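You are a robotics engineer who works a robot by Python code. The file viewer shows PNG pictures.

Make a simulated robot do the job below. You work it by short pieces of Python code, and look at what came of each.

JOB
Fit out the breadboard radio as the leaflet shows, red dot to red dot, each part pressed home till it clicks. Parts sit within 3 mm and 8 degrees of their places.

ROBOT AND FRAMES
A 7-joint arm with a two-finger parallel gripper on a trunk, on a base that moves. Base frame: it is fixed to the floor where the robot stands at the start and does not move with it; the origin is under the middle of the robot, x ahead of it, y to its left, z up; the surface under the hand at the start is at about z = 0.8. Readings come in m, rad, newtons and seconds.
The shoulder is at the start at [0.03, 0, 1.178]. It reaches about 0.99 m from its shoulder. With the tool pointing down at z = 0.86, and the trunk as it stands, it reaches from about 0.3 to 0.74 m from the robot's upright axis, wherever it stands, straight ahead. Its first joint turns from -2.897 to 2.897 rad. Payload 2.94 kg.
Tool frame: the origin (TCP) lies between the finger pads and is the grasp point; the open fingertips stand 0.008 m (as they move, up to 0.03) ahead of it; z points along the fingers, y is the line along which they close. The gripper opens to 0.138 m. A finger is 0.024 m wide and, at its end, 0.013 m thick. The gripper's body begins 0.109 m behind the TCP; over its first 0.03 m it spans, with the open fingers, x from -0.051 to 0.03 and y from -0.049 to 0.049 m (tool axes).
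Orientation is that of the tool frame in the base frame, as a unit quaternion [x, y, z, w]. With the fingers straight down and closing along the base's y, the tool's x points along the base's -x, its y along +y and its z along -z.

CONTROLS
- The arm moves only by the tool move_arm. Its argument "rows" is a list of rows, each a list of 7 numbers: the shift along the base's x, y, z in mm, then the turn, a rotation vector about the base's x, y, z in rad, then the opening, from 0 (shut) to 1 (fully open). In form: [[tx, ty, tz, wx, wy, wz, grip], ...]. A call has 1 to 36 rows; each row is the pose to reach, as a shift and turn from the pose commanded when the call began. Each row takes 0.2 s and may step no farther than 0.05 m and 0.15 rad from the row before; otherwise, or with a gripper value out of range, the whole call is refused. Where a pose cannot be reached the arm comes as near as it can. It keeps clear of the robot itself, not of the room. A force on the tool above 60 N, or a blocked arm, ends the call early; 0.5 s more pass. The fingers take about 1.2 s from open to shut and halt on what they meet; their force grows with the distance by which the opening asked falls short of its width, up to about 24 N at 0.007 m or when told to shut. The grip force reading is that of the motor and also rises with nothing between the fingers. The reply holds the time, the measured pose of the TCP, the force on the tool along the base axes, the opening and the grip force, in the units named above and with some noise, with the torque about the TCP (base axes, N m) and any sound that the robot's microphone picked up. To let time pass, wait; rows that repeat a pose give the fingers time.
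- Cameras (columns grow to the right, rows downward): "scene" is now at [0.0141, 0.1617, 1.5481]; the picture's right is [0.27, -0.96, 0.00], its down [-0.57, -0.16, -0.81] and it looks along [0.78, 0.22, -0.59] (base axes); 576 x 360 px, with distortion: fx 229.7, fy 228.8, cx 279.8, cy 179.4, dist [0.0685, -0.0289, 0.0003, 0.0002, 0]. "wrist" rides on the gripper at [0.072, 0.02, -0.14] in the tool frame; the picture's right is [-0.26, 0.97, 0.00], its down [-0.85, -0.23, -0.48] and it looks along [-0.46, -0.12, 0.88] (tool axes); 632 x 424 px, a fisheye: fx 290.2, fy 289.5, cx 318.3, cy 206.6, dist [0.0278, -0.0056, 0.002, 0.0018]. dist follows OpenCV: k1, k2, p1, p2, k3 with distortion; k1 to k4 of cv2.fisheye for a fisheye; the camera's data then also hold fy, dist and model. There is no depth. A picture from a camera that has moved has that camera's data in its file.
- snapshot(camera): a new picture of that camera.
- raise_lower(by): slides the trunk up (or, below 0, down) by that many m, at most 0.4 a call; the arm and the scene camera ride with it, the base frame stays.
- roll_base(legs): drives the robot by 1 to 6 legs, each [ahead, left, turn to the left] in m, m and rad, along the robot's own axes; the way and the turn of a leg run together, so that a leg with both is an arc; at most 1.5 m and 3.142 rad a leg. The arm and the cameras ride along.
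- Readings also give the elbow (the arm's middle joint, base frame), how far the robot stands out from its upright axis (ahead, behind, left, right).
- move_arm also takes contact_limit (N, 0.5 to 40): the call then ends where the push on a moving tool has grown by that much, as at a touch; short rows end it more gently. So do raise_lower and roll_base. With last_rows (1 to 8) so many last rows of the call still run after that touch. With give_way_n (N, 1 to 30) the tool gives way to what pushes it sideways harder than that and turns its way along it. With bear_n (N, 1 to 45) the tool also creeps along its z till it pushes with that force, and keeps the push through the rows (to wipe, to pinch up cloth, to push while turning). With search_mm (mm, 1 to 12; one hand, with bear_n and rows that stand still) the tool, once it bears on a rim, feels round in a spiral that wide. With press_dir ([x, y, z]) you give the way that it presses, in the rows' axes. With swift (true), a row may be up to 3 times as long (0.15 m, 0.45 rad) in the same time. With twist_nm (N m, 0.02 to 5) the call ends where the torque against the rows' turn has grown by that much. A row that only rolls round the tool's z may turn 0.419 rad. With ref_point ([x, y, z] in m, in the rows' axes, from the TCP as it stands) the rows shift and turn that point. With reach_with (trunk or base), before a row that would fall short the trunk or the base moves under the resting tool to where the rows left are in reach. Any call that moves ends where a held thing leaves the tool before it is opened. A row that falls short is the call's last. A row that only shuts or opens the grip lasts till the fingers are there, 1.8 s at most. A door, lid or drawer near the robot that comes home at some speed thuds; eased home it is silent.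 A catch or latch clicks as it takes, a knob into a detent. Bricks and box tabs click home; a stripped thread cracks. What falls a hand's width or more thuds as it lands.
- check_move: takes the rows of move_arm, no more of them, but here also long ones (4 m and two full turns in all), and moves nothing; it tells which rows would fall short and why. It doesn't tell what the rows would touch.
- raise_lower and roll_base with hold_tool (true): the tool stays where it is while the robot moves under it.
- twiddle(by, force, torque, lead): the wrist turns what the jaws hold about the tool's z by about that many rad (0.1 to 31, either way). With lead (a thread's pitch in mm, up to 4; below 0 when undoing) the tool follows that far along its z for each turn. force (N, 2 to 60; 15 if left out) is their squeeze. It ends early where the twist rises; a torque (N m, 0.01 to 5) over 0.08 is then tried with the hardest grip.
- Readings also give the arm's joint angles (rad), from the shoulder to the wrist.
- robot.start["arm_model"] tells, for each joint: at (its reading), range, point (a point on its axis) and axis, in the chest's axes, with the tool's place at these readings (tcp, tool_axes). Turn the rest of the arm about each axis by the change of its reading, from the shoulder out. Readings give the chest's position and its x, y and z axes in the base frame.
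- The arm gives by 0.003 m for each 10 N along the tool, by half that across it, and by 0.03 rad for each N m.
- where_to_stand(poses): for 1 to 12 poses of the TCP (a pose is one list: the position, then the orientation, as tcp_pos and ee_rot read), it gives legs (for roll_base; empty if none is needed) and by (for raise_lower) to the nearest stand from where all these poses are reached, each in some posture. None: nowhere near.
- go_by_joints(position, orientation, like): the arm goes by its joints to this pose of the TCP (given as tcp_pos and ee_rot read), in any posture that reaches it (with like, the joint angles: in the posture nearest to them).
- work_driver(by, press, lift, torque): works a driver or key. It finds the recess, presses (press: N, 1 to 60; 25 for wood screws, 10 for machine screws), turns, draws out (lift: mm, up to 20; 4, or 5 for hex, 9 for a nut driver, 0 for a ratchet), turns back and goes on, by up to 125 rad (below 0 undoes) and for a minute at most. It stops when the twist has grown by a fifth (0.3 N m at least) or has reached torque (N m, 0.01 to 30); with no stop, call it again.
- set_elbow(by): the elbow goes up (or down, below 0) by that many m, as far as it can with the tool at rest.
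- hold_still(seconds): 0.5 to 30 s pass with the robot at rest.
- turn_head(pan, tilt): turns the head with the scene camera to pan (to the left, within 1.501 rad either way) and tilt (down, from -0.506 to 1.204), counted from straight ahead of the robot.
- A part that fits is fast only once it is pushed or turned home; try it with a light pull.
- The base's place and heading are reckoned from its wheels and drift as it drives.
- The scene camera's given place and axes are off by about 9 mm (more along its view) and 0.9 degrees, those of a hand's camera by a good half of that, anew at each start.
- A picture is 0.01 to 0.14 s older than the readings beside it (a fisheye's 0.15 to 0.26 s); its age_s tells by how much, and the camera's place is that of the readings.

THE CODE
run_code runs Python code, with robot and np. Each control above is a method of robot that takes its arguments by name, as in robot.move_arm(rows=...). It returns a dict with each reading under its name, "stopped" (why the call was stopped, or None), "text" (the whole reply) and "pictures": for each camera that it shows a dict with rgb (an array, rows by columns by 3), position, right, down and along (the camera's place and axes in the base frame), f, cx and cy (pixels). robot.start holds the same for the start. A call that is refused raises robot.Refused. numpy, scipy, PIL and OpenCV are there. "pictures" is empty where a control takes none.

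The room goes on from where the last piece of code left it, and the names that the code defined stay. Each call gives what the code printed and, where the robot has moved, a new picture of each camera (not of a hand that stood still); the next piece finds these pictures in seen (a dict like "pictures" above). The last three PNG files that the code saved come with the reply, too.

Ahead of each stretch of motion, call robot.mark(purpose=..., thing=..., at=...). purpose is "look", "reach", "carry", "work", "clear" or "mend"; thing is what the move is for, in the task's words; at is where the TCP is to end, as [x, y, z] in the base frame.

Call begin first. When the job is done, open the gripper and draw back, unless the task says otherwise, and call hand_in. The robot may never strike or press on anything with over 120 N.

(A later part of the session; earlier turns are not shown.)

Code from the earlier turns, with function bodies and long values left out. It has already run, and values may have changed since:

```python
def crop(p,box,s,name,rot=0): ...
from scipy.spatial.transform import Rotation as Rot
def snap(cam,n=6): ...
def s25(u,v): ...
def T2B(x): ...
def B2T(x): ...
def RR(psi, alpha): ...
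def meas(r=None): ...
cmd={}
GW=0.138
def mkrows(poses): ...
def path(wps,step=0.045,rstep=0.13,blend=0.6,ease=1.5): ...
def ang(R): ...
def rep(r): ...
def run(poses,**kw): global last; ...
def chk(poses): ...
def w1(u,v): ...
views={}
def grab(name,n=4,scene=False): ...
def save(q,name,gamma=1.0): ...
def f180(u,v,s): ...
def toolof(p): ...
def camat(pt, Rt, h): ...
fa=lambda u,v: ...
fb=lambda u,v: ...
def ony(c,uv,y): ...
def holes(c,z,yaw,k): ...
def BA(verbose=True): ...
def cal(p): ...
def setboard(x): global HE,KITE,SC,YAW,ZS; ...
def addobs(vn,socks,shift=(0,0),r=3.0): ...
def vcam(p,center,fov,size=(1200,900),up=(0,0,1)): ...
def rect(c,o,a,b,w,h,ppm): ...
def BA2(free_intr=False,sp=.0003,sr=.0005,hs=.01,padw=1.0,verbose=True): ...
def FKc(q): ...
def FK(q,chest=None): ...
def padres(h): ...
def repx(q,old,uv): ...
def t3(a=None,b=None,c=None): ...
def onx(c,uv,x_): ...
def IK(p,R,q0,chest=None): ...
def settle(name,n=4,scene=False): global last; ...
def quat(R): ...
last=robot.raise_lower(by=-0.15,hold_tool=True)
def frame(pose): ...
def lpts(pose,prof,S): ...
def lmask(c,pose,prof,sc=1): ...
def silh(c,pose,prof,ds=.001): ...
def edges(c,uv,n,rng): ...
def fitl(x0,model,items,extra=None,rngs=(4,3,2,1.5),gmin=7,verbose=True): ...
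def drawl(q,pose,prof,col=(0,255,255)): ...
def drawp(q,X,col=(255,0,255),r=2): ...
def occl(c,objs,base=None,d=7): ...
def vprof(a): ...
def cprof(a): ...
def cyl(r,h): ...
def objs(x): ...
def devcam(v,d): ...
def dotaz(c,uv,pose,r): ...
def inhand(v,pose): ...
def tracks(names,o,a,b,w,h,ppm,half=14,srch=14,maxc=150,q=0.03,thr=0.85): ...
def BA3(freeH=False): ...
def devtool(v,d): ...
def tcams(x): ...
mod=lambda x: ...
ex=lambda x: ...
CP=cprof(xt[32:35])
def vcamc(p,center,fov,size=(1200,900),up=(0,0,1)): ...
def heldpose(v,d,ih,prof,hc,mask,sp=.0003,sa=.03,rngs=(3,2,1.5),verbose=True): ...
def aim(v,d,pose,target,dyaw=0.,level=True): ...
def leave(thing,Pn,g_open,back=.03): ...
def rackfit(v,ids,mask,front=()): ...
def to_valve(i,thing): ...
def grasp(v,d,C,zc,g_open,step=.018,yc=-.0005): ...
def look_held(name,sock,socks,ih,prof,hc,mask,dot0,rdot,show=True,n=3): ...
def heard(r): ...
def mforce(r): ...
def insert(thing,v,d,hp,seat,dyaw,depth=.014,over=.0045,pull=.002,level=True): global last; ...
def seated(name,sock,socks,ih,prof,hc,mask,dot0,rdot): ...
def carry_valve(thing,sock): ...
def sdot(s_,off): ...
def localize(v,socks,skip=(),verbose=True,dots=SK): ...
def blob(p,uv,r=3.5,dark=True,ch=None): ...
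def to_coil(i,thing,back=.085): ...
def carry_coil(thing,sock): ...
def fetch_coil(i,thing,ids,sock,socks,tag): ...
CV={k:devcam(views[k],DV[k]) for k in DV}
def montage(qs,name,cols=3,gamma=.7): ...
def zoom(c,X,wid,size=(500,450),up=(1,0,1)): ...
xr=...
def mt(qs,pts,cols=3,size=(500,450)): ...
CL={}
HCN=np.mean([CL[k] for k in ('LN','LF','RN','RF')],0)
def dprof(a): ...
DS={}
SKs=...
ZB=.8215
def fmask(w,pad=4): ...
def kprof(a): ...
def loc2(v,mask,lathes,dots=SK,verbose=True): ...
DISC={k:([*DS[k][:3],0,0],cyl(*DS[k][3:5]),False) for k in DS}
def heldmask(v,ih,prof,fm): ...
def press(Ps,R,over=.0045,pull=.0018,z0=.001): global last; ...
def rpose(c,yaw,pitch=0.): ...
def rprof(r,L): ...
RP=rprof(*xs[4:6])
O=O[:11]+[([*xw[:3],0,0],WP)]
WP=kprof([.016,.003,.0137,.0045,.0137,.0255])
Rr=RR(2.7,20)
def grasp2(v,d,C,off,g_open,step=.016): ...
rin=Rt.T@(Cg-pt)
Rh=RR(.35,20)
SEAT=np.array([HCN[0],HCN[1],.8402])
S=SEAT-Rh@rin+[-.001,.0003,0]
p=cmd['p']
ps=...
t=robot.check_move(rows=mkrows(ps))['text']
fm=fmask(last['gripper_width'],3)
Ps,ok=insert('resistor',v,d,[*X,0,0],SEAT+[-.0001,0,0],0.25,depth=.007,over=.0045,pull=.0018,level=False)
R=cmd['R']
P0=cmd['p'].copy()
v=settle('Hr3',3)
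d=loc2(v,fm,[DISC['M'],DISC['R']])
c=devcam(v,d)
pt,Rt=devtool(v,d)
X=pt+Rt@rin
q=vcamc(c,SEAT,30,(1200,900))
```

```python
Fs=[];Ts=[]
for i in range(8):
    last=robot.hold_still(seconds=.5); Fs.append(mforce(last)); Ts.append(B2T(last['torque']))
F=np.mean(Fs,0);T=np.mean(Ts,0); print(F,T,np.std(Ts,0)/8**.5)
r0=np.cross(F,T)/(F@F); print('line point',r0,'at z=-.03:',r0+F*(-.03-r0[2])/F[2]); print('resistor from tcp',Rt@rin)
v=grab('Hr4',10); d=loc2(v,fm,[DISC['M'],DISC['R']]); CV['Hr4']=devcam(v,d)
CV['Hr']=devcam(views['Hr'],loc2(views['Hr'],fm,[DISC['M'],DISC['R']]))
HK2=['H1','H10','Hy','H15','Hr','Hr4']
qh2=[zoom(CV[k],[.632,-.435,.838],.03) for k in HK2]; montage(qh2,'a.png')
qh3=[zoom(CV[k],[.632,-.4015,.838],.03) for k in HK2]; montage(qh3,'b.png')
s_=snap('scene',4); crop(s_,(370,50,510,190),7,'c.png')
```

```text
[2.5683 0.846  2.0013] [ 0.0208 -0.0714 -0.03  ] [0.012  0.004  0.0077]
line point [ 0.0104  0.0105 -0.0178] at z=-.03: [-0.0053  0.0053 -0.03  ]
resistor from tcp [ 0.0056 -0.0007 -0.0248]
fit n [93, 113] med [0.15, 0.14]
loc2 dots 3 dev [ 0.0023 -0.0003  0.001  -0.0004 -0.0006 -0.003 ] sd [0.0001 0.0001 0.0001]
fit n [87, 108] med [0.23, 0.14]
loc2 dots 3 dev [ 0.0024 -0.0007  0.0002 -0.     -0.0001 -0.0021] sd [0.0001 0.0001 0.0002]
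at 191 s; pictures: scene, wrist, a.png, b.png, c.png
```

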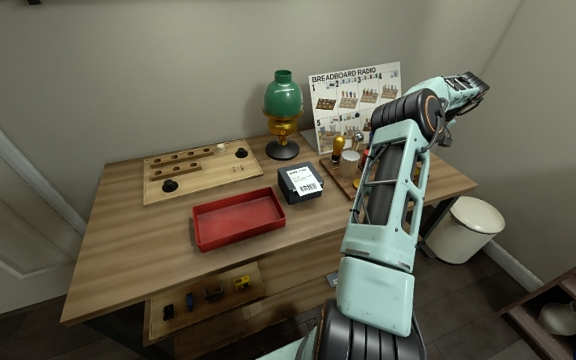

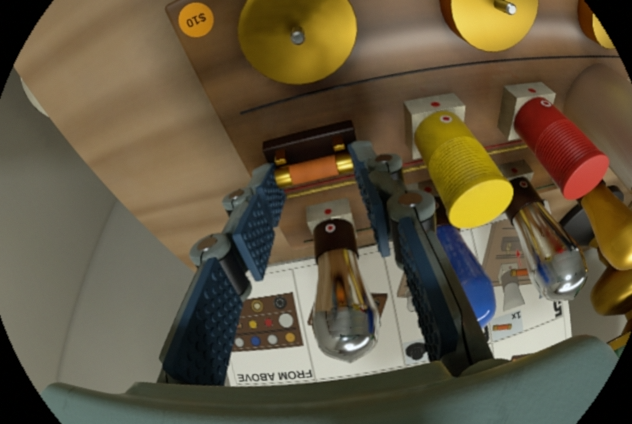

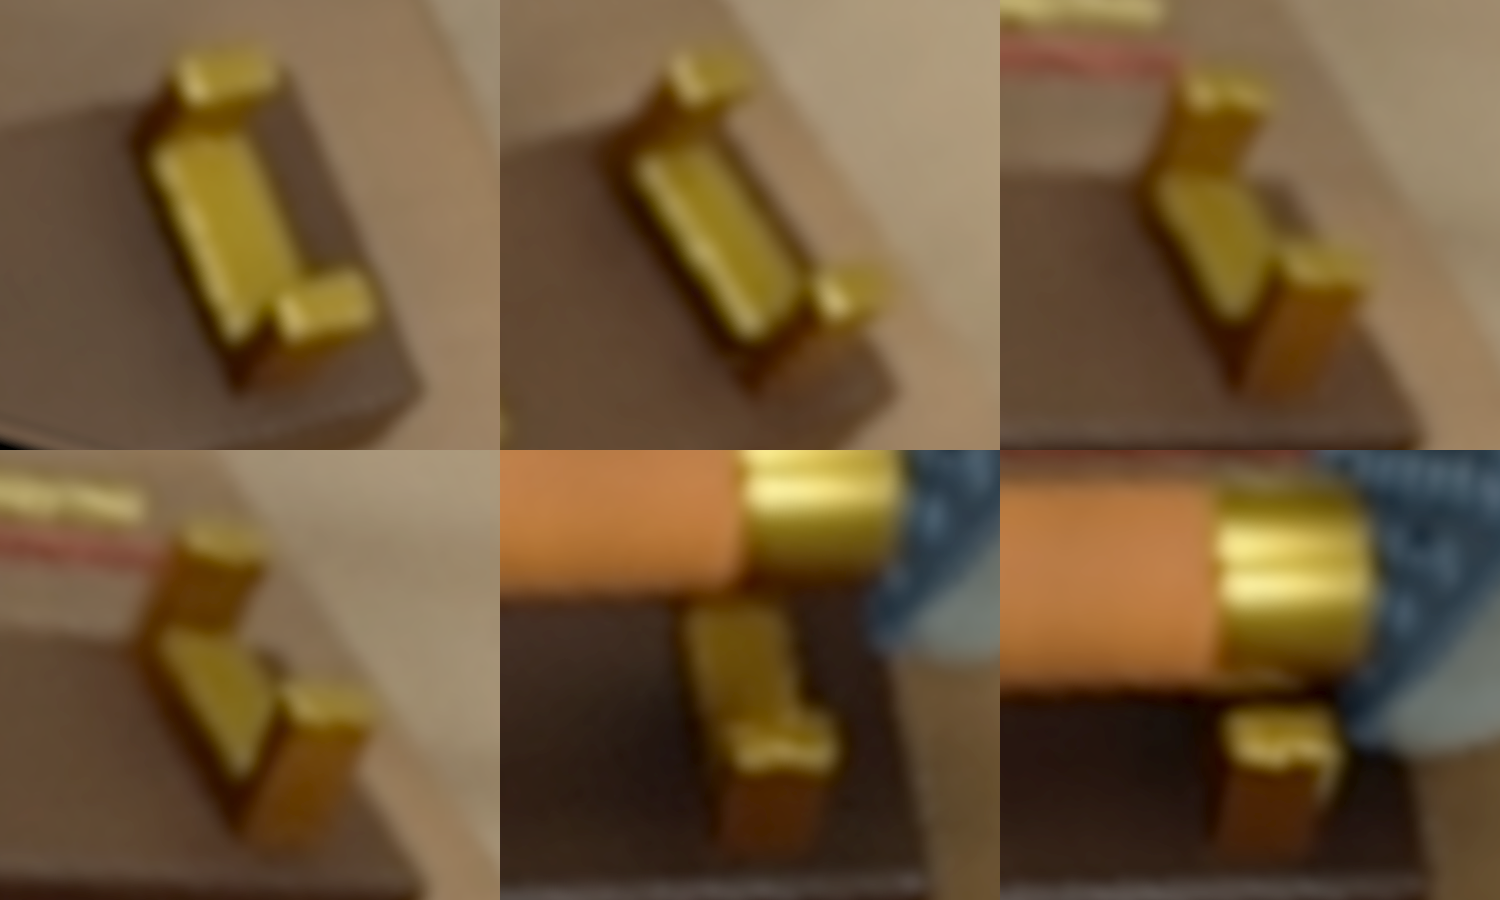

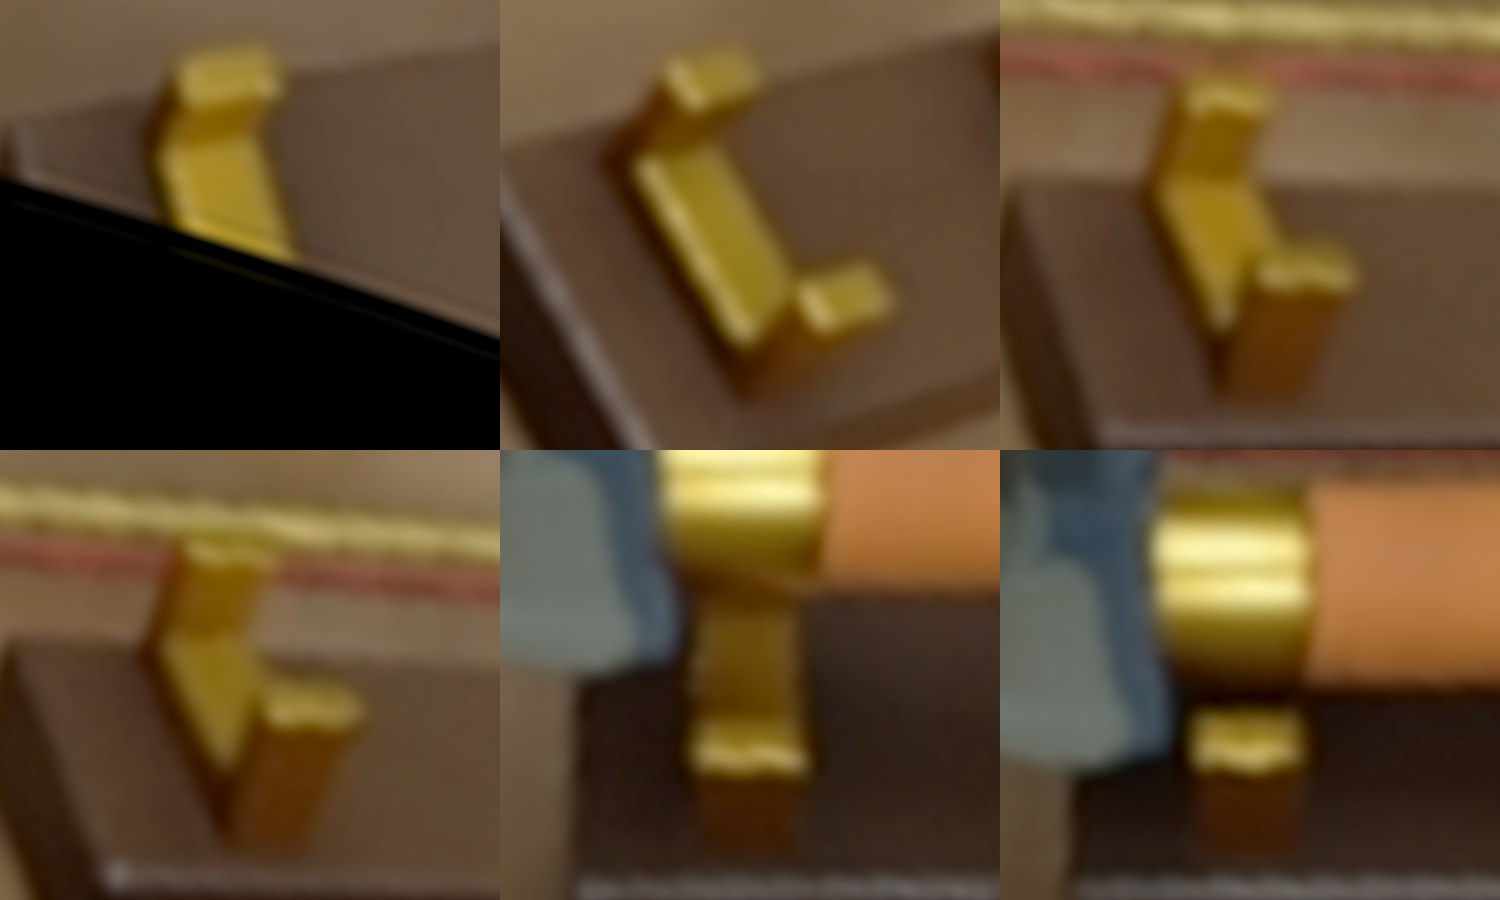

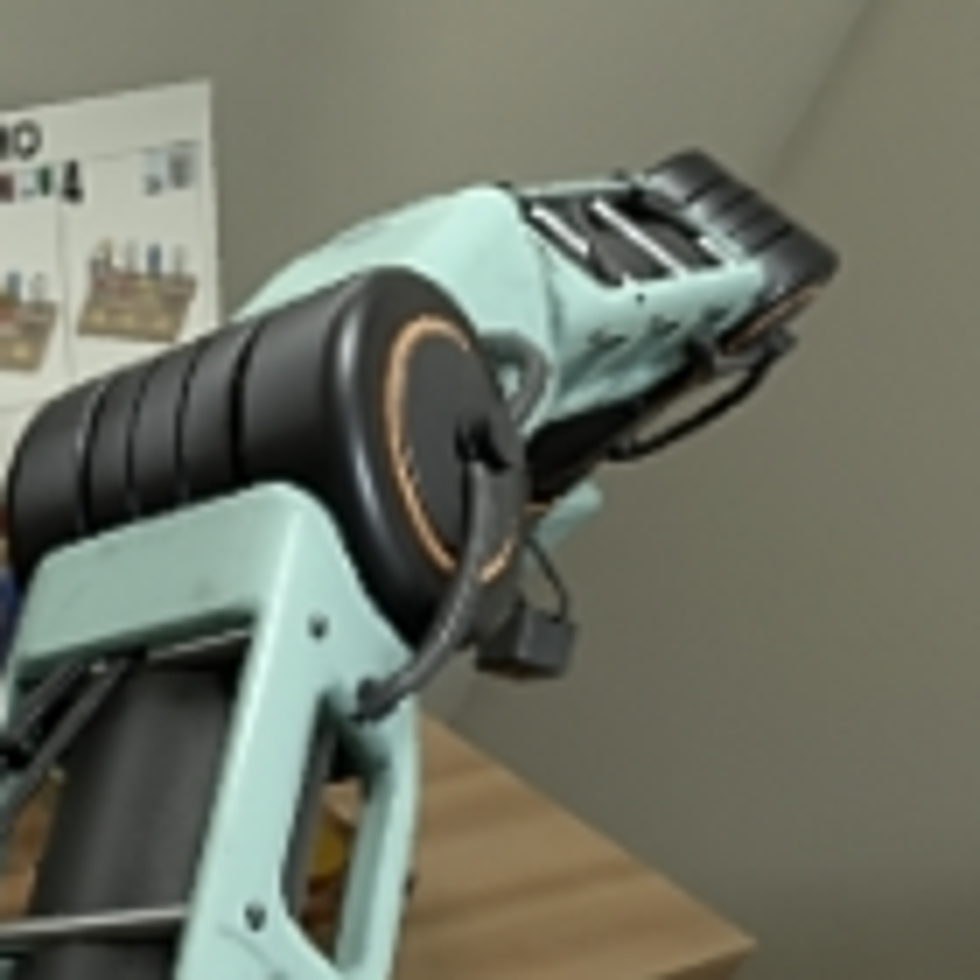

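```python
P0=cmd['p'].copy()
run([(P0+[.0008,0,.0003],R,0),(P0+[.0014,0,-.0005],R,0)])
v=settle('Hr5',3); rep(last); print(mforce(last))
d=loc2(v,fm,[DISC['M'],DISC['R']]); c=devcam(v,d); pt,Rt=devtool(v,d); X=pt+Rt@rin; print(X-SEAT,ang(Rt))
```

```text
t 191.6 p [ 0.6239 -0.4176  0.8713] ang [ 0.51 20.07 -0.23] F [-1.   1.6  3.9] T [ 0.02  0.04 -0.02] w 0.0438 gf 23.7 stop None
   q [0.668, 1.108, -0.784, 0.859, 1.044, 1.279, -1.333] base [0.0501, 0.1719, 0.461] chest z 1.0286 ["joints allow a turn about the tool's z of: [4.363, -1.745]"]
t 192.1 p [ 0.6239 -0.4176  0.8713] ang [ 0.51 19.97 -0.09] F [-1.1  0.7  3.6] T [0.04 0.01 0.01] w 0.0438 gf 24.0 stop None
   q [0.668, 1.11, -0.784, 0.857, 1.044, 1.281, -1.332] base [0.0501, 0.1719, 0.461] chest z 1.0285 ['mean force: [-1.7, 1.37, 3.27]']
[-0.9274  1.9766  3.27  ]
fit n [93, 112] med [0.15, 0.13]
loc2 dots 3 dev [ 0.0023 -0.0002  0.      0.0007  0.0005 -0.0021] sd [0.0001 0.0001 0.0001]
[0.0002 0.0004 0.0056] [ 0.55 20.05 -0.18]
at 192 s; pictures: scene, wrist
```

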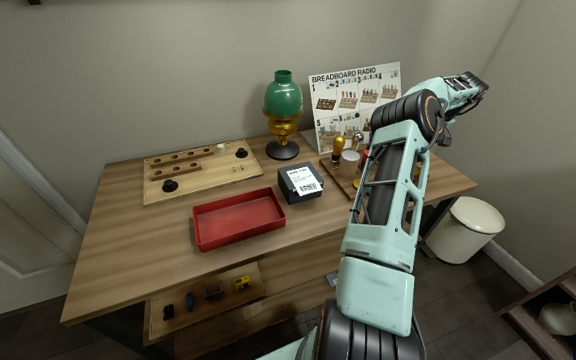

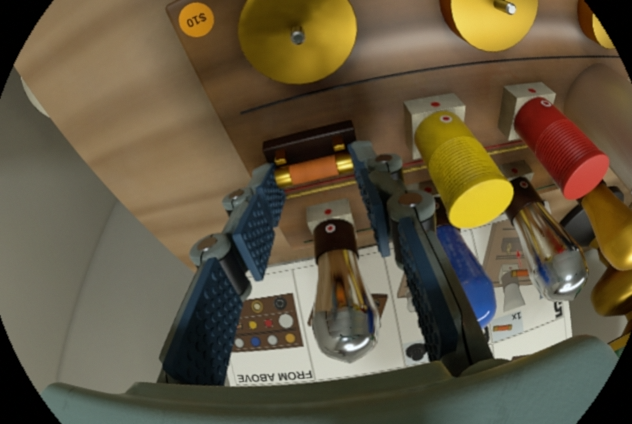

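```python
P0=cmd['p'].copy()
run([(P0+np.array([.0004,.0005,-.004])*s_,R,0) for s_ in (1/3,2/3,1)])
v=settle('Hr6',3); rep(last); print(mforce(last))
d=loc2(v,fm,[DISC['M'],DISC['R']]); c=devcam(v,d); pt,Rt=devtool(v,d); X=pt+Rt@rin; print(X-SEAT,ang(Rt))
q=vcamc(c,SEAT,30,(1200,900)); drawl(q,rpose(X,np.radians(ang(Rt)[0])),RP); drawp(q,[CL[k] for k in CL]); save(q,'a.png',.6)
```

```text
t 192.9 p [ 0.6252 -0.4167  0.8699] ang [ 0.59 20.15 -0.39] F [-2.   0.9  6.7] T [0.04 0.   0.01] w 0.0438 gf 23.9 stop None
   q [0.668, 1.112, -0.782, 0.857, 1.045, 1.276, -1.335] base [0.0501, 0.1719, 0.461] chest z 1.0279 ["joints allow a turn about the tool's z of: [4.363, -1.745]"]
t 193.4 p [ 0.6252 -0.4167  0.8699] ang [ 0.61 20.29 -0.3 ] F [-1.   1.2  7.7] T [ 0.04  0.   -0.02] w 0.0438 gf 24.0 stop None
   q [0.668, 1.112, -0.782, 0.859, 1.045, 1.276, -1.335] base [0.0501, 0.1719, 0.461] chest z 1.0279 ['mean force: [-1.73, 1.03, 7.09]']
[-1.1034  1.6841  7.09  ]
fit n [95, 113] med [0.12, 0.12]
loc2 dots 3 dev [ 0.0029 -0.0006  0.0002  0.0005  0.     -0.0026] sd [0.0001 0.0001 0.0001]
[ 0.0002 -0.0001  0.0044] [ 0.55 20.15 -0.24]
at 193 s; pictures: scene, wrist, a.png
```

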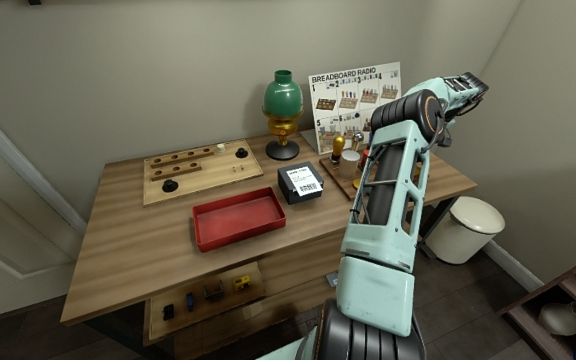

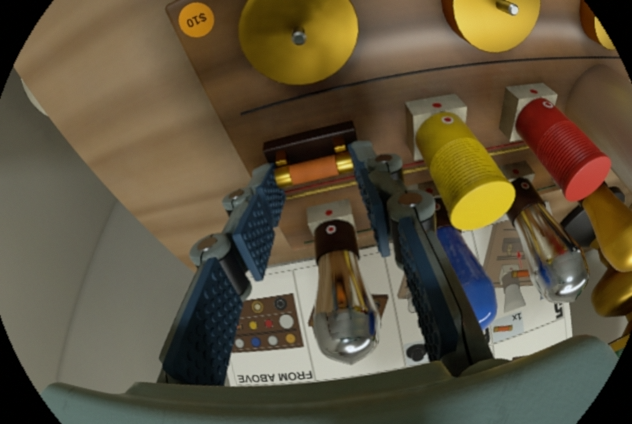

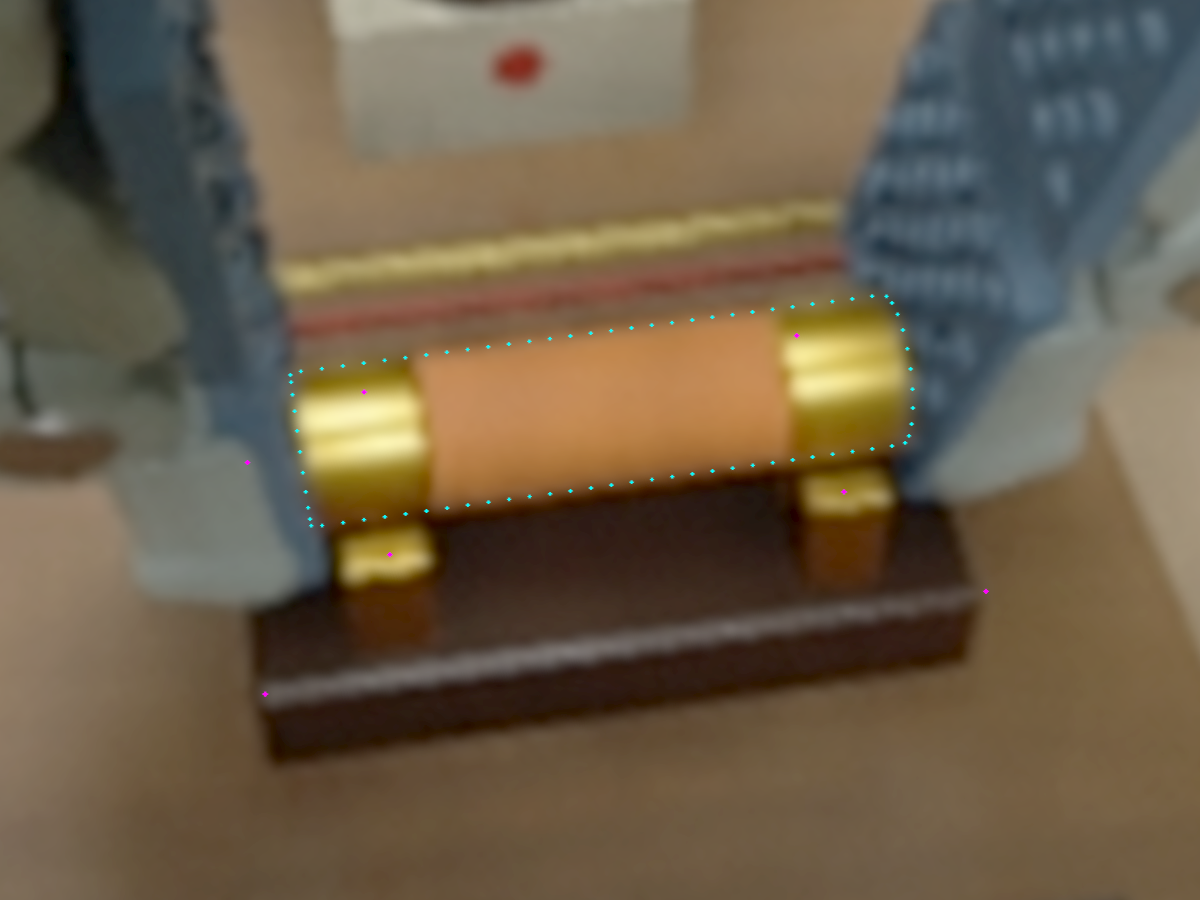

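```python
P0=cmd['p'].copy()
run([(P0+np.array([-.0002,.0004,-.0045])*s_,R,0) for s_ in (1/3,2/3,1)]); hd=heard(last)
v=settle('Hr7',3); rep(last); print(mforce(last))
d=loc2(v,fm,[DISC['M'],DISC['R']]); c=devcam(v,d); pt,Rt=devtool(v,d); X=pt+Rt@rin; print(X-SEAT,ang(Rt))
q=vcamc(c,SEAT,30,(1200,900)); drawl(q,rpose(X,np.radians(ang(Rt)[0])),RP); drawp(q,[CL[k] for k in CL]); save(q,'a.png',.6)
```

```text
t 194.1 p [ 0.6247 -0.4171  0.8657] ang [ 0.48 20.27 -0.39] F [ 1.3 -0.4  7.8] T [ 0.01 -0.08  0.  ] w 0.0438 gf 23.9 stop None
   q [0.665, 1.11, -0.778, 0.874, 1.047, 1.264, -1.344] base [0.0502, 0.1718, 0.461] chest z 1.0279 ["joints allow a turn about the tool's z of: [4.363, -1.745]", 'heard: snap']
t 194.6 p [ 0.6247 -0.4171  0.8657] ang [ 0.48 20.27 -0.39] F [ 0.6 -1.7  7.3] T [ 0.03 -0.05 -0.02] w 0.0438 gf 23.2 stop None
   q [0.665, 1.11, -0.778, 0.874, 1.047, 1.264, -1.344] base [0.0501, 0.1719, 0.461] chest z 1.0279 ['mean force: [1.21, -0.65, 7.6]']
[ 0.8026 -1.1146  7.6   ]
fit n [97, 114] med [0.16, 0.13]
loc2 dots 3 dev [ 0.0016 -0.0008 -0.001   0.0008 -0.0004 -0.0028] sd [0.0001 0.0001 0.0001]
[0.0002 0.0001 0.0008] [ 0.49 20.28 -0.38]
at 195 s; pictures: scene, wrist, a.png
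```

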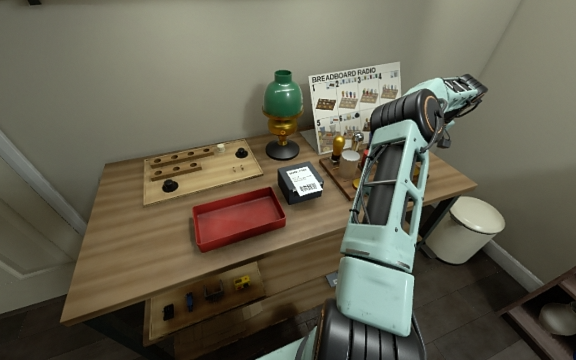

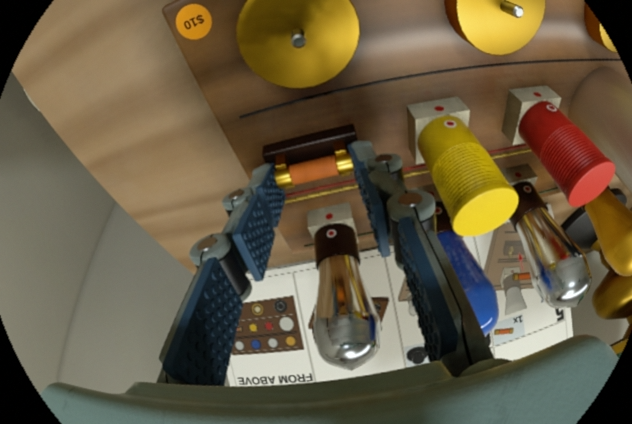

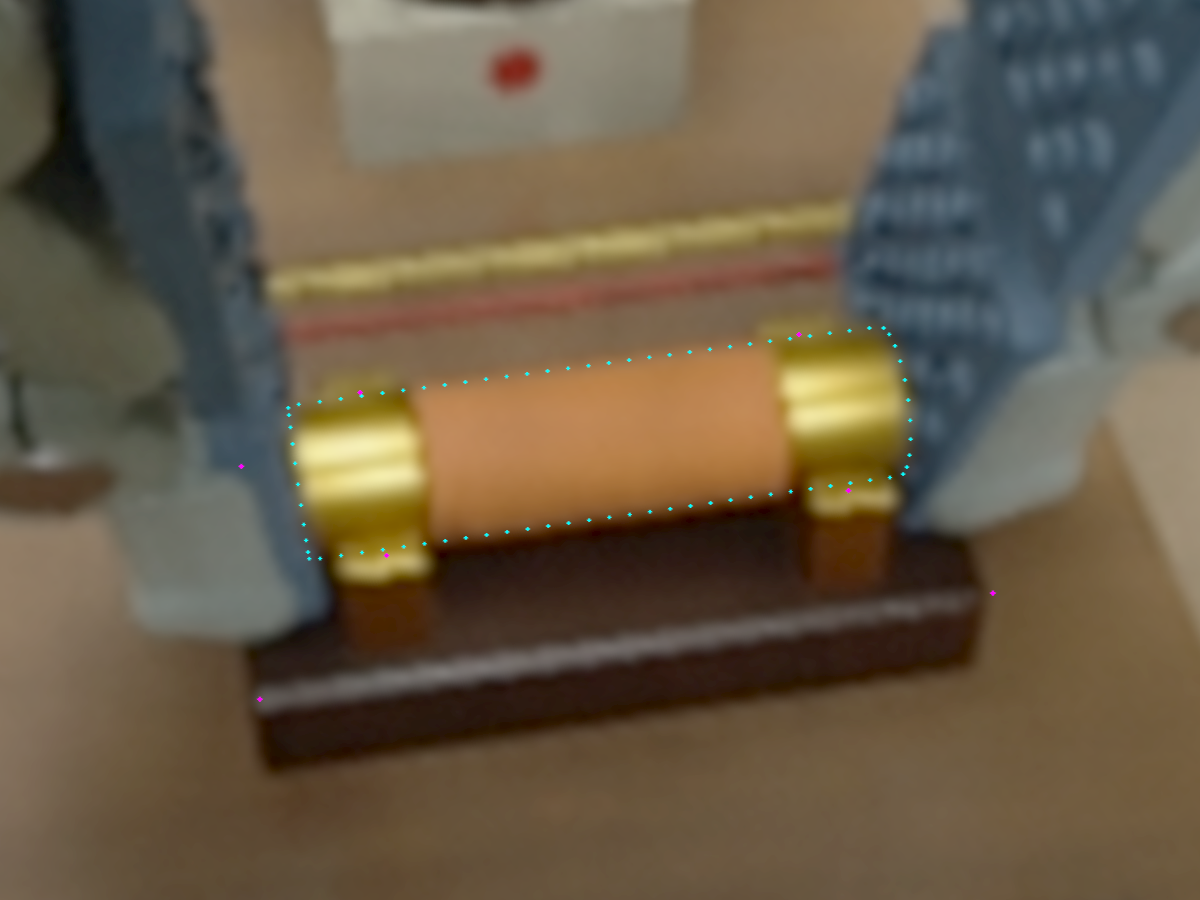

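```python
Ps=cmd['p']+[-.0009,-.0008,.0060]
run([(Ps+[0,0,z],R,0) for z in (-.001,.0024)])
v=settle('Hr8',2); rep(last); print(mforce(last))
d=loc2(v,fm,[DISC['M'],DISC['R']]); pt,Rt=devtool(v,d); print(pt+Rt@rin-SEAT)
qs=[zoom(CV[k],[.94,.22,.82],.10,(700,600),up=(0,0,1)) for k in ('Tc','Gr')]
for q in qs:
    drawl(q,*O[11]); drawp(q,[np.array([.9426,.2584,.8245])+Rot.from_euler('z',2.6,degrees=True).apply([a,-.025,0]) for a in (-.02,.02)])
montage(qs,'a.png',2)
```

```text
t 195.2 p [ 0.6248 -0.4171  0.8658] ang [ 0.49 19.83 -0.17] F [ 1.9 -0.6 -3.9] T [ 0.01 -0.02 -0.05] w 0.0438 gf 24.1 stop None
   q [0.668, 1.11, -0.778, 0.864, 1.04, 1.272, -1.335] base [0.0501, 0.1719, 0.463] chest z 1.0272 ["joints allow a turn about the tool's z of: [4.363, -1.745]"]
t 195.7 p [ 0.6249 -0.4173  0.8661] ang [ 0.51 19.75 -0.04] F [-0.   0.7 -6.4] T [ 0.04  0.03 -0.02] w 0.0438 gf 23.5 stop None
   q [0.67, 1.115, -0.778, 0.852, 1.038, 1.279, -1.328] base [0.0501, 0.1719, 0.461] chest z 1.0274 ['mean force: [0.41, 0.23, -5.51]']
[ 0.4693  0.027  -5.51  ]
fit n [95, 114] med [0.16, 0.19]
loc2 dots 3 dev [ 0.0019  0.0001 -0.001  -0.0006 -0.0005 -0.0021] sd [0.0001 0.0001 0.0001]
[0.0002 0.0001 0.0009]
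at 196 s; pictures: scene, wrist, a.png
```

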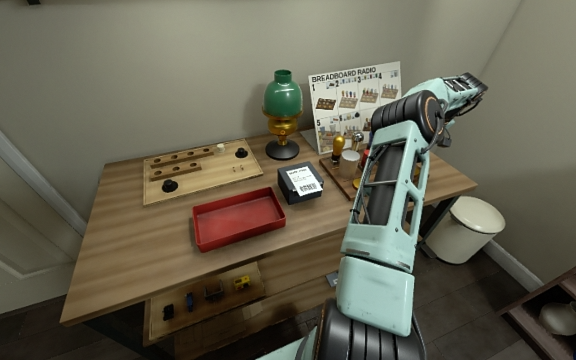

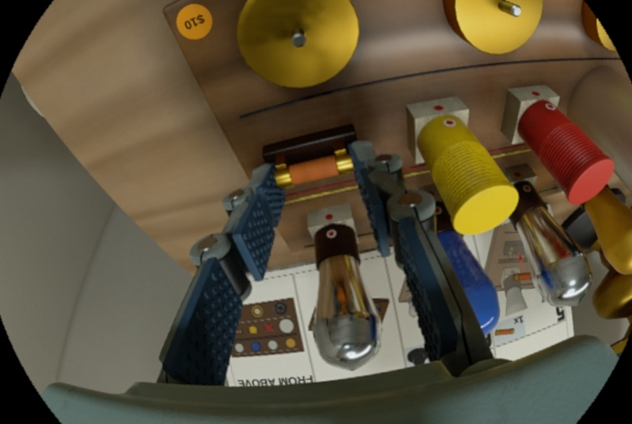

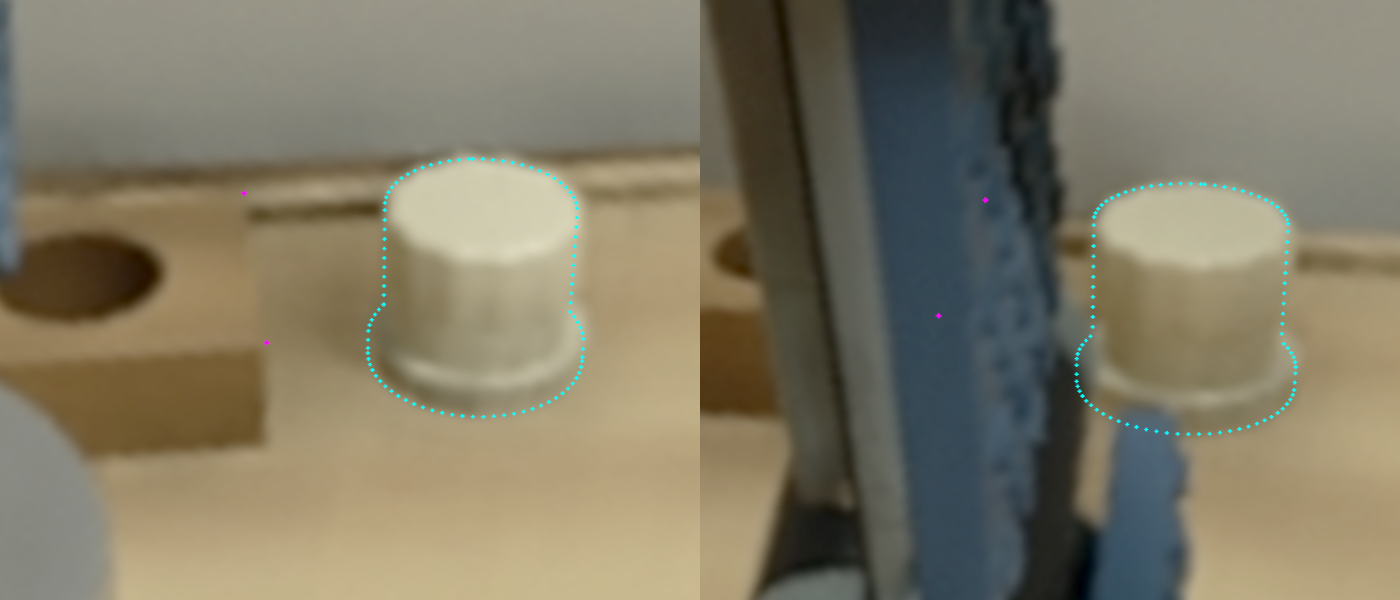

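```python
leave('resistor',Ps,.052)
# re-base the bookkeeping on the joint readings (no motion)
f_=FK(last['joint angles']); print('cmd - fk',cmd['p']-f_[0],ang(cmd['R']),ang(f_[1])); cmd['p']=f_[0]-[0,0,.001]
KOFF=np.array([.003,-.0007,.031]); HK_=.012
def to_knob(i,thing,Rk,gopen,back=.11):
    Cg=np.array(O[i][0][:3])+[0,0,HK_]
    robot.mark(purpose='reach',thing=thing,at=T2B(Cg-Rk@KOFF).tolist()); R=cmd['R']; p=cmd['p']; g=cmd['g']
    ps=path([(p-R[:,2]*back,R,g),([.61,-.10,.975],RR(0,25),g),([.69,.11,.965],Rk,gopen/GW),(Cg-Rk@(KOFF+[0,0,.10]),Rk,gopen/GW),(Cg-Rk@(KOFF+[0,0,.042]),Rk,gopen/GW)],blend=1.2)
    t=robot.check_move(rows=mkrows(ps))['text']
    if 'every row' not in t: raise RuntimeError(t)
    run(ps); return Cg
def look_knob(name,i,ids,Cg,out='a.png'):
    v=settle(name,3); fm=fmask(last['gripper_width'],3); d=rackfit(v,ids,fm); pt,Rt=devtool(v,d); b=Rt.T@(Cg-pt)-KOFF; print('knob off',b,ang(Rt)); CV[name]=devcam(v,d)
    qa=vcamc(devcam(v,d),Cg,50,(1200,900))
    for j in ids: drawl(qa,*O[j])
    save(qa,out,.8); return v,d,b
Cg=to_knob(11,'pale knob',RR(2.6,25),.033)
v,d,b=look_knob('Tw',11,[11,8],Cg)
```

```text
t 196.4 p [ 0.6256 -0.4179  0.8683] ang [ 0.6  19.72 -0.17] F [ 0.2 -0.4 -1.3] T [ 0.02  0.01 -0.01] w 0.052 gf 0.1 stop None
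   q [0.672, 1.115, -0.778, 0.848, 1.038, 1.281, -1.326] base [0.0501, 0.1719, 0.461] chest z 1.0275 ["joints allow a turn about the tool's z of: [4.363, -1.745]"]
cmd - fk [ 0.0001  0.0017 -0.0016] [ 0.62 20.07 -0.25] [ 0.59 19.83 -0.1 ]
t 201.2 p [0.9181 0.2028 0.8851] ang [ 2.51 24.62  0.3 ] F [-0.9 -0.  -0.1] T [0.   0.   0.02] w 0.0345 gf 0.0 stop None
   q [-0.417, 1.079, -0.791, 0.918, 0.82, 0.949, -0.288] base [0.0501, 0.1719, 0.461] chest z 1.027 ["joints allow a turn about the tool's z of: [3.316, -3.316]"]
fit n [105, 178] med [0.58, 0.25]
dev [ 0.0007 -0.0001 -0.0005  0.0006  0.0005  0.0032]
knob off [ 0.0001 -0.0029  0.0397] [ 2.65 24.68  0.37]
at 202 s; pictures: scene, wrist, a.png
```

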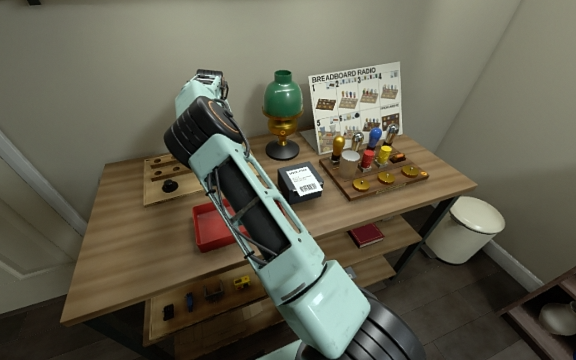

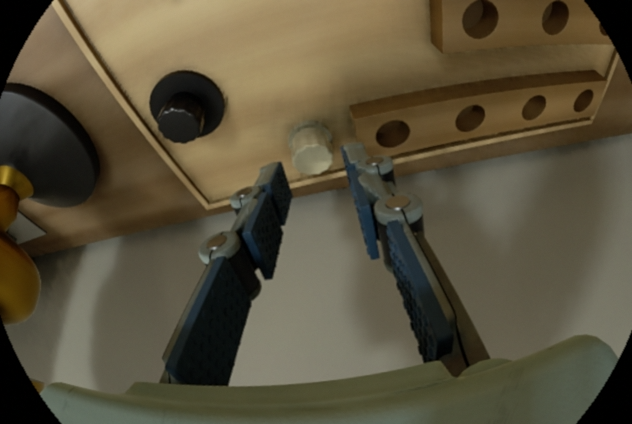

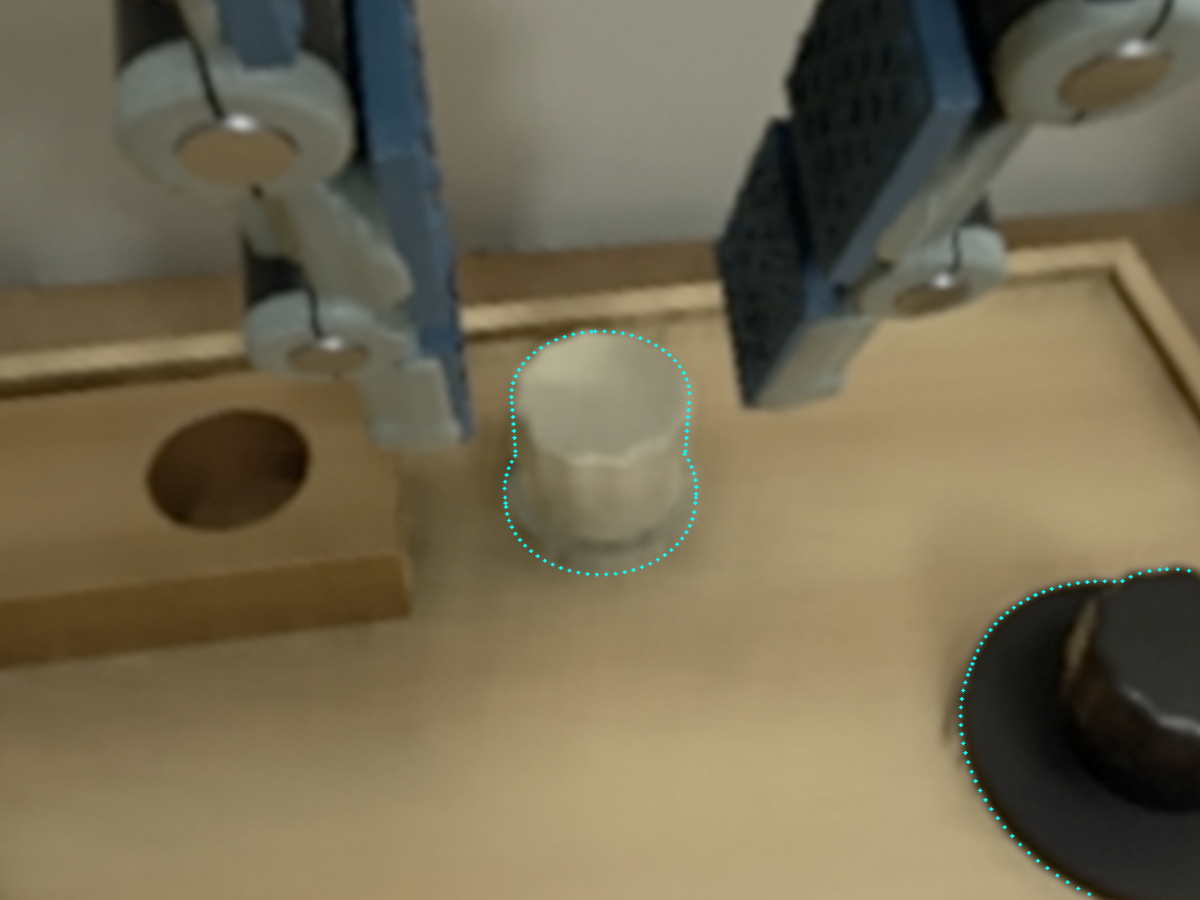

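```python
def grasp_knob(v,d,C,gopen):
    pt,Rt=devtool(v,d); P=cmd['p']+(C-Rt@KOFF)-pt; R=cmd['R']
    run([(P-R[:,2]*s_,R,gopen/GW) for s_ in (.032,.021,.011,.004,0)])
    if np.linalg.norm(last['contact_force'])>3: raise RuntimeError('touch on the way in')
    run([(P,R,0.0)]); return P
def knob_in_hand(name,i,ids):
    G=settle(name,3); rep(last); fm=fmask(last['gripper_width'],1)
    dG=rackfit(G,ids,fm); c=CV[name]=devcam(G,dG); pt,Rt=devtool(G,dG); ih=(Rt.T@(np.array(O[i][0][:3])-pt),Rt.T); print('ih',ih[0]); ih[0][1]=-.0006
    hp=heldpose(G,dG,ih,O[i][1],.018,fm,sp=.0004,sa=.01)
    qa=vcamc(c,hp[:3]+[0,0,.012],40,(1100,900)); drawl(qa,hp,O[i][1]); save(qa,'b.png',.7)
    return ih,fm
grasp_knob(v,d,Cg,.033)
ih,fm=knob_in_hand('Gw',11,[11,8])
```

```text
t 202.9 p [0.935  0.1998 0.8477] ang [ 2.5  24.73  0.28] F [-0.   0.2 -0.3] T [0.03 0.03 0.01] w 0.0345 gf 0.1 stop None
   q [-0.37, 1.166, -0.764, 0.826, 0.827, 0.93, -0.267] base [0.0501, 0.1719, 0.461] chest z 1.0269 ["joints allow a turn about the tool's z of: [3.316, -2.967]"]
t 203.7 p [0.9349 0.1999 0.8479] ang [ 2.5  24.73  0.28] F [ 0.4  0.5 -0.9] T [ 0.03 -0.01 -0.02] w 0.0282 gf 23.9 stop None
   q [-0.37, 1.166, -0.763, 0.826, 0.827, 0.93, -0.267] base [0.0501, 0.1719, 0.461] chest z 1.0269 ['mean force: [-0.15, -0.22, 0.26]', "joints allow a turn about the tool's z of: [3.316, -2.967]"]
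t 204.2 p [0.9349 0.1998 0.8479] ang [ 2.5  24.73  0.28] F [-0.1  0.  -0.4] T [ 0.03 -0.   -0.02] w 0.0282 gf 23.9 stop None
   q [-0.37, 1.166, -0.763, 0.827, 0.827, 0.93, -0.267] base [0.0501, 0.1719, 0.461] chest z 1.0269 ['mean force: [-0.11, -0.38, -0.56]']
fit n [62, 178] med [0.37, 0.17]
dev [ 0.0008 -0.0007 -0.0017  0.0017 -0.0002  0.0012]
ih [ 0.0082 -0.0001  0.0417]
fit n [60] med [0.35]
held [ 0.9461  0.2003  0.8056 -0.0008  0.0003] vs grip [ 0.0002 -0.0001 -0.0002 -0.0008  0.0003]
at 204 s; pictures: scene, wrist, b.png
```

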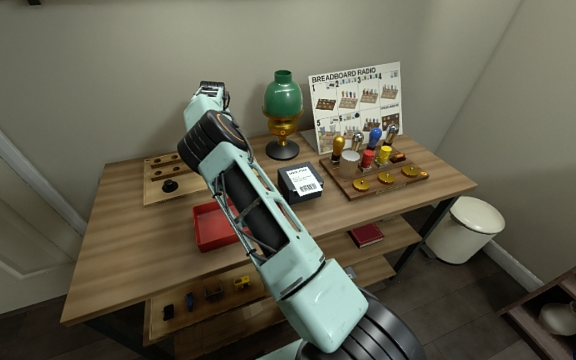

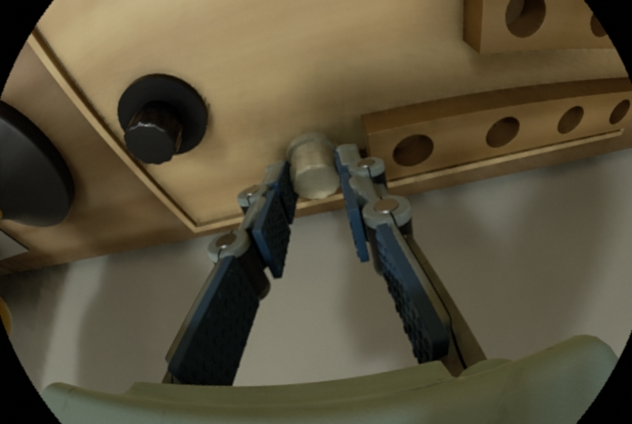

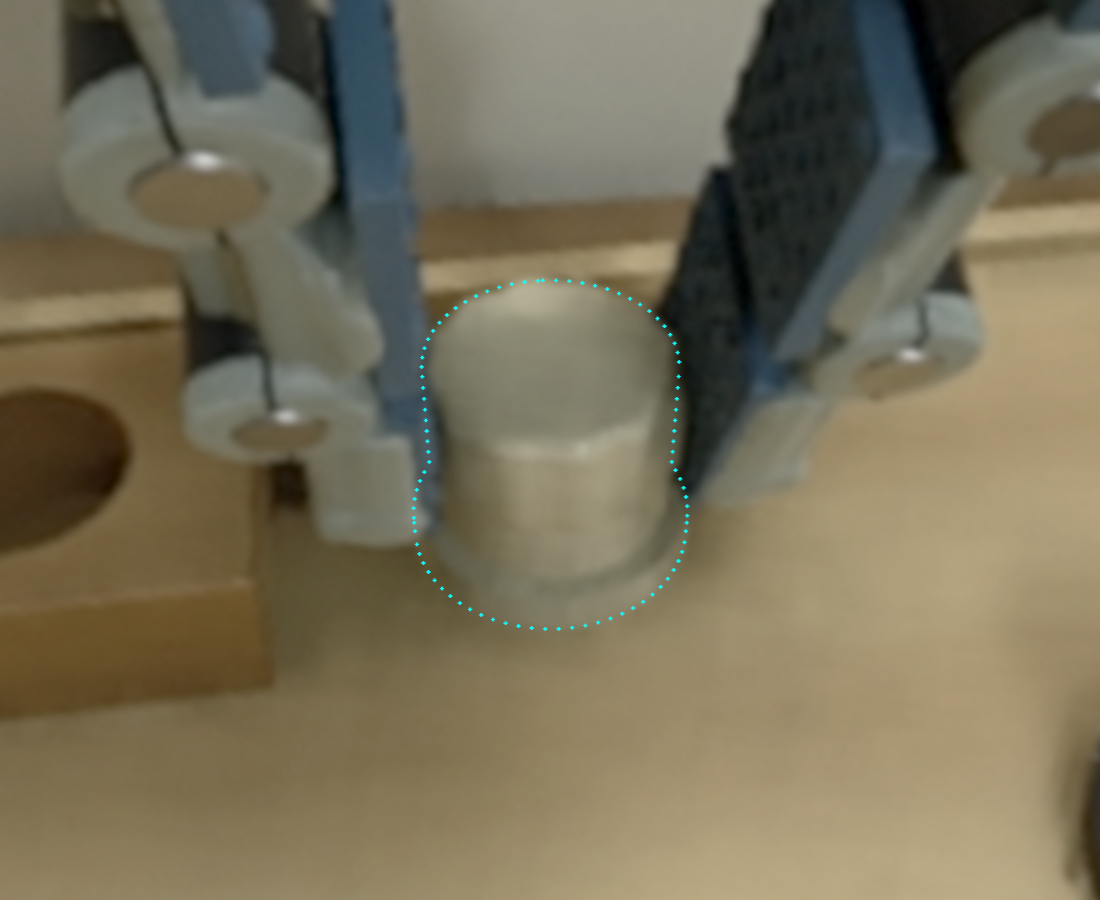

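```python
qs=[zoom(CV[k],[*DS[n_][:2],.841],.03,(360,330)) for n_,k in SKs]
print(mt(qs,[(198,478),(570,465),(922,450),(1252,452)],4,(360,330)),mt(qs,[(177,155),(550,127),(914,121),(1240,119)],4,(360,330)))
ZD=ZB+.0142; Rk=RR(0,25)
def carry_knob(thing,k,ih):
    p=cmd['p']; R=cmd['R']; S=np.array([*DS[k][:2],ZD])-Rk@ih[0]+[-.0015,-.0012,.001]
    robot.mark(purpose='carry',thing=thing,at=T2B(S).tolist())
    ps=path([(p+[-.004,0,.055],R,0),([.70,.12,.955],R,0),([.585,-.10,.965],Rk,0),(S+[-.008,0,.075],Rk,0),(S+[0,0,.021],Rk,0)] if k!='L' else [(p+[-.004,0,.055],R,0),([.70,.12,.96],R,0),([.575,-.08,.965],Rk,0),(S+[-.004,0,.08],Rk,0),(S+[0,0,.021],Rk,0)],blend=1.2,ease=2)
    t=robot.check_move(rows=mkrows(ps))['text']
    if 'every row' not in t: raise RuntimeError(t)
    K=np.array([p+R@ih[0] for p,R,g in ps]); K=np.concatenate([np.linspace(a,b,6) for a,b in zip(K[:-1],K[1:])])
    gap=np.maximum(np.linalg.norm(K[:,:2]-xr[:2],axis=1)-.0295-.0257,K[:,2]-.9047).min(); print('gap to can',gap); assert gap>.012
    run(ps)
def held_knob(name,k,ih,prof,fm,lathes,fresh=True,out='a.png'):
    v=settle(name,3) if fresh else grab(name,3)
    d=loc2(v,heldmask(v,ih,prof,fmask(last['gripper_width'],3)),lathes); hp=heldpose(v,d,ih,prof,.018,fm,sp=.0002,sa=.012); print('err',hp[:3]-[*DS[k][:2],ZD])
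    q=vcamc(devcam(v,d),[*DS[k][:2],ZD+.02],42,(1100,1000)); drawl(q,hp,prof); drawl(q,*DISC[k][:2],(255,0,255)); drawp(q,[*DS[k][:2],.8475]); save(q,out,.7)
    return v,d,hp
carry_knob('pale knob','M',ih)
v,d,hp=held_knob('Hw','M',ih,WP,fm,list(DISC.values()))
```

```text
(array([ 0.558 , -0.3068,  0.847 ]), [array([-0.9, -2.1]), array([1.8, 0.4]), array([-0.4,  1.2]), array([-0.4,  0.3])]) (array([ 0.5571, -0.207 ,  0.8474]), [array([-0.9, -3.4]), array([2.3, 0.6]), array([ 0.4, -0.2]), array([-1.9,  2.5])])
gap to can 0.012461912285510746
t 208.7 p [ 0.5464 -0.3045  0.8989] ang [-0.03 25.05  0.15] F [0.4 0.  0.2] T [-0.03 -0.02  0.  ] w 0.0282 gf 24.1 stop None
   q [0.414, 0.689, -0.838, 1.656, 1.075, 1.051, -1.676] base [0.0501, 0.1719, 0.461] chest z 1.0268 ["joints allow a turn about the tool's z of: [4.712, -1.396]"]
fit n [185, 138, 188] med [0.12, 0.27, 0.23]
loc2 dots 0 dev [ 0.0026 -0.0006 -0.0001 -0.0018 -0.001   0.0007] sd [0.0001 0.0001 0.0001]
fit n [76] med [0.21]
held [ 0.5577 -0.3063  0.8571 -0.0028  0.0123] vs grip [-0.0002 -0.0002 -0.      0.003   0.0055]
err [-0.0002  0.0006  0.0214]
at 209 s; pictures: scene, wrist, a.png
```

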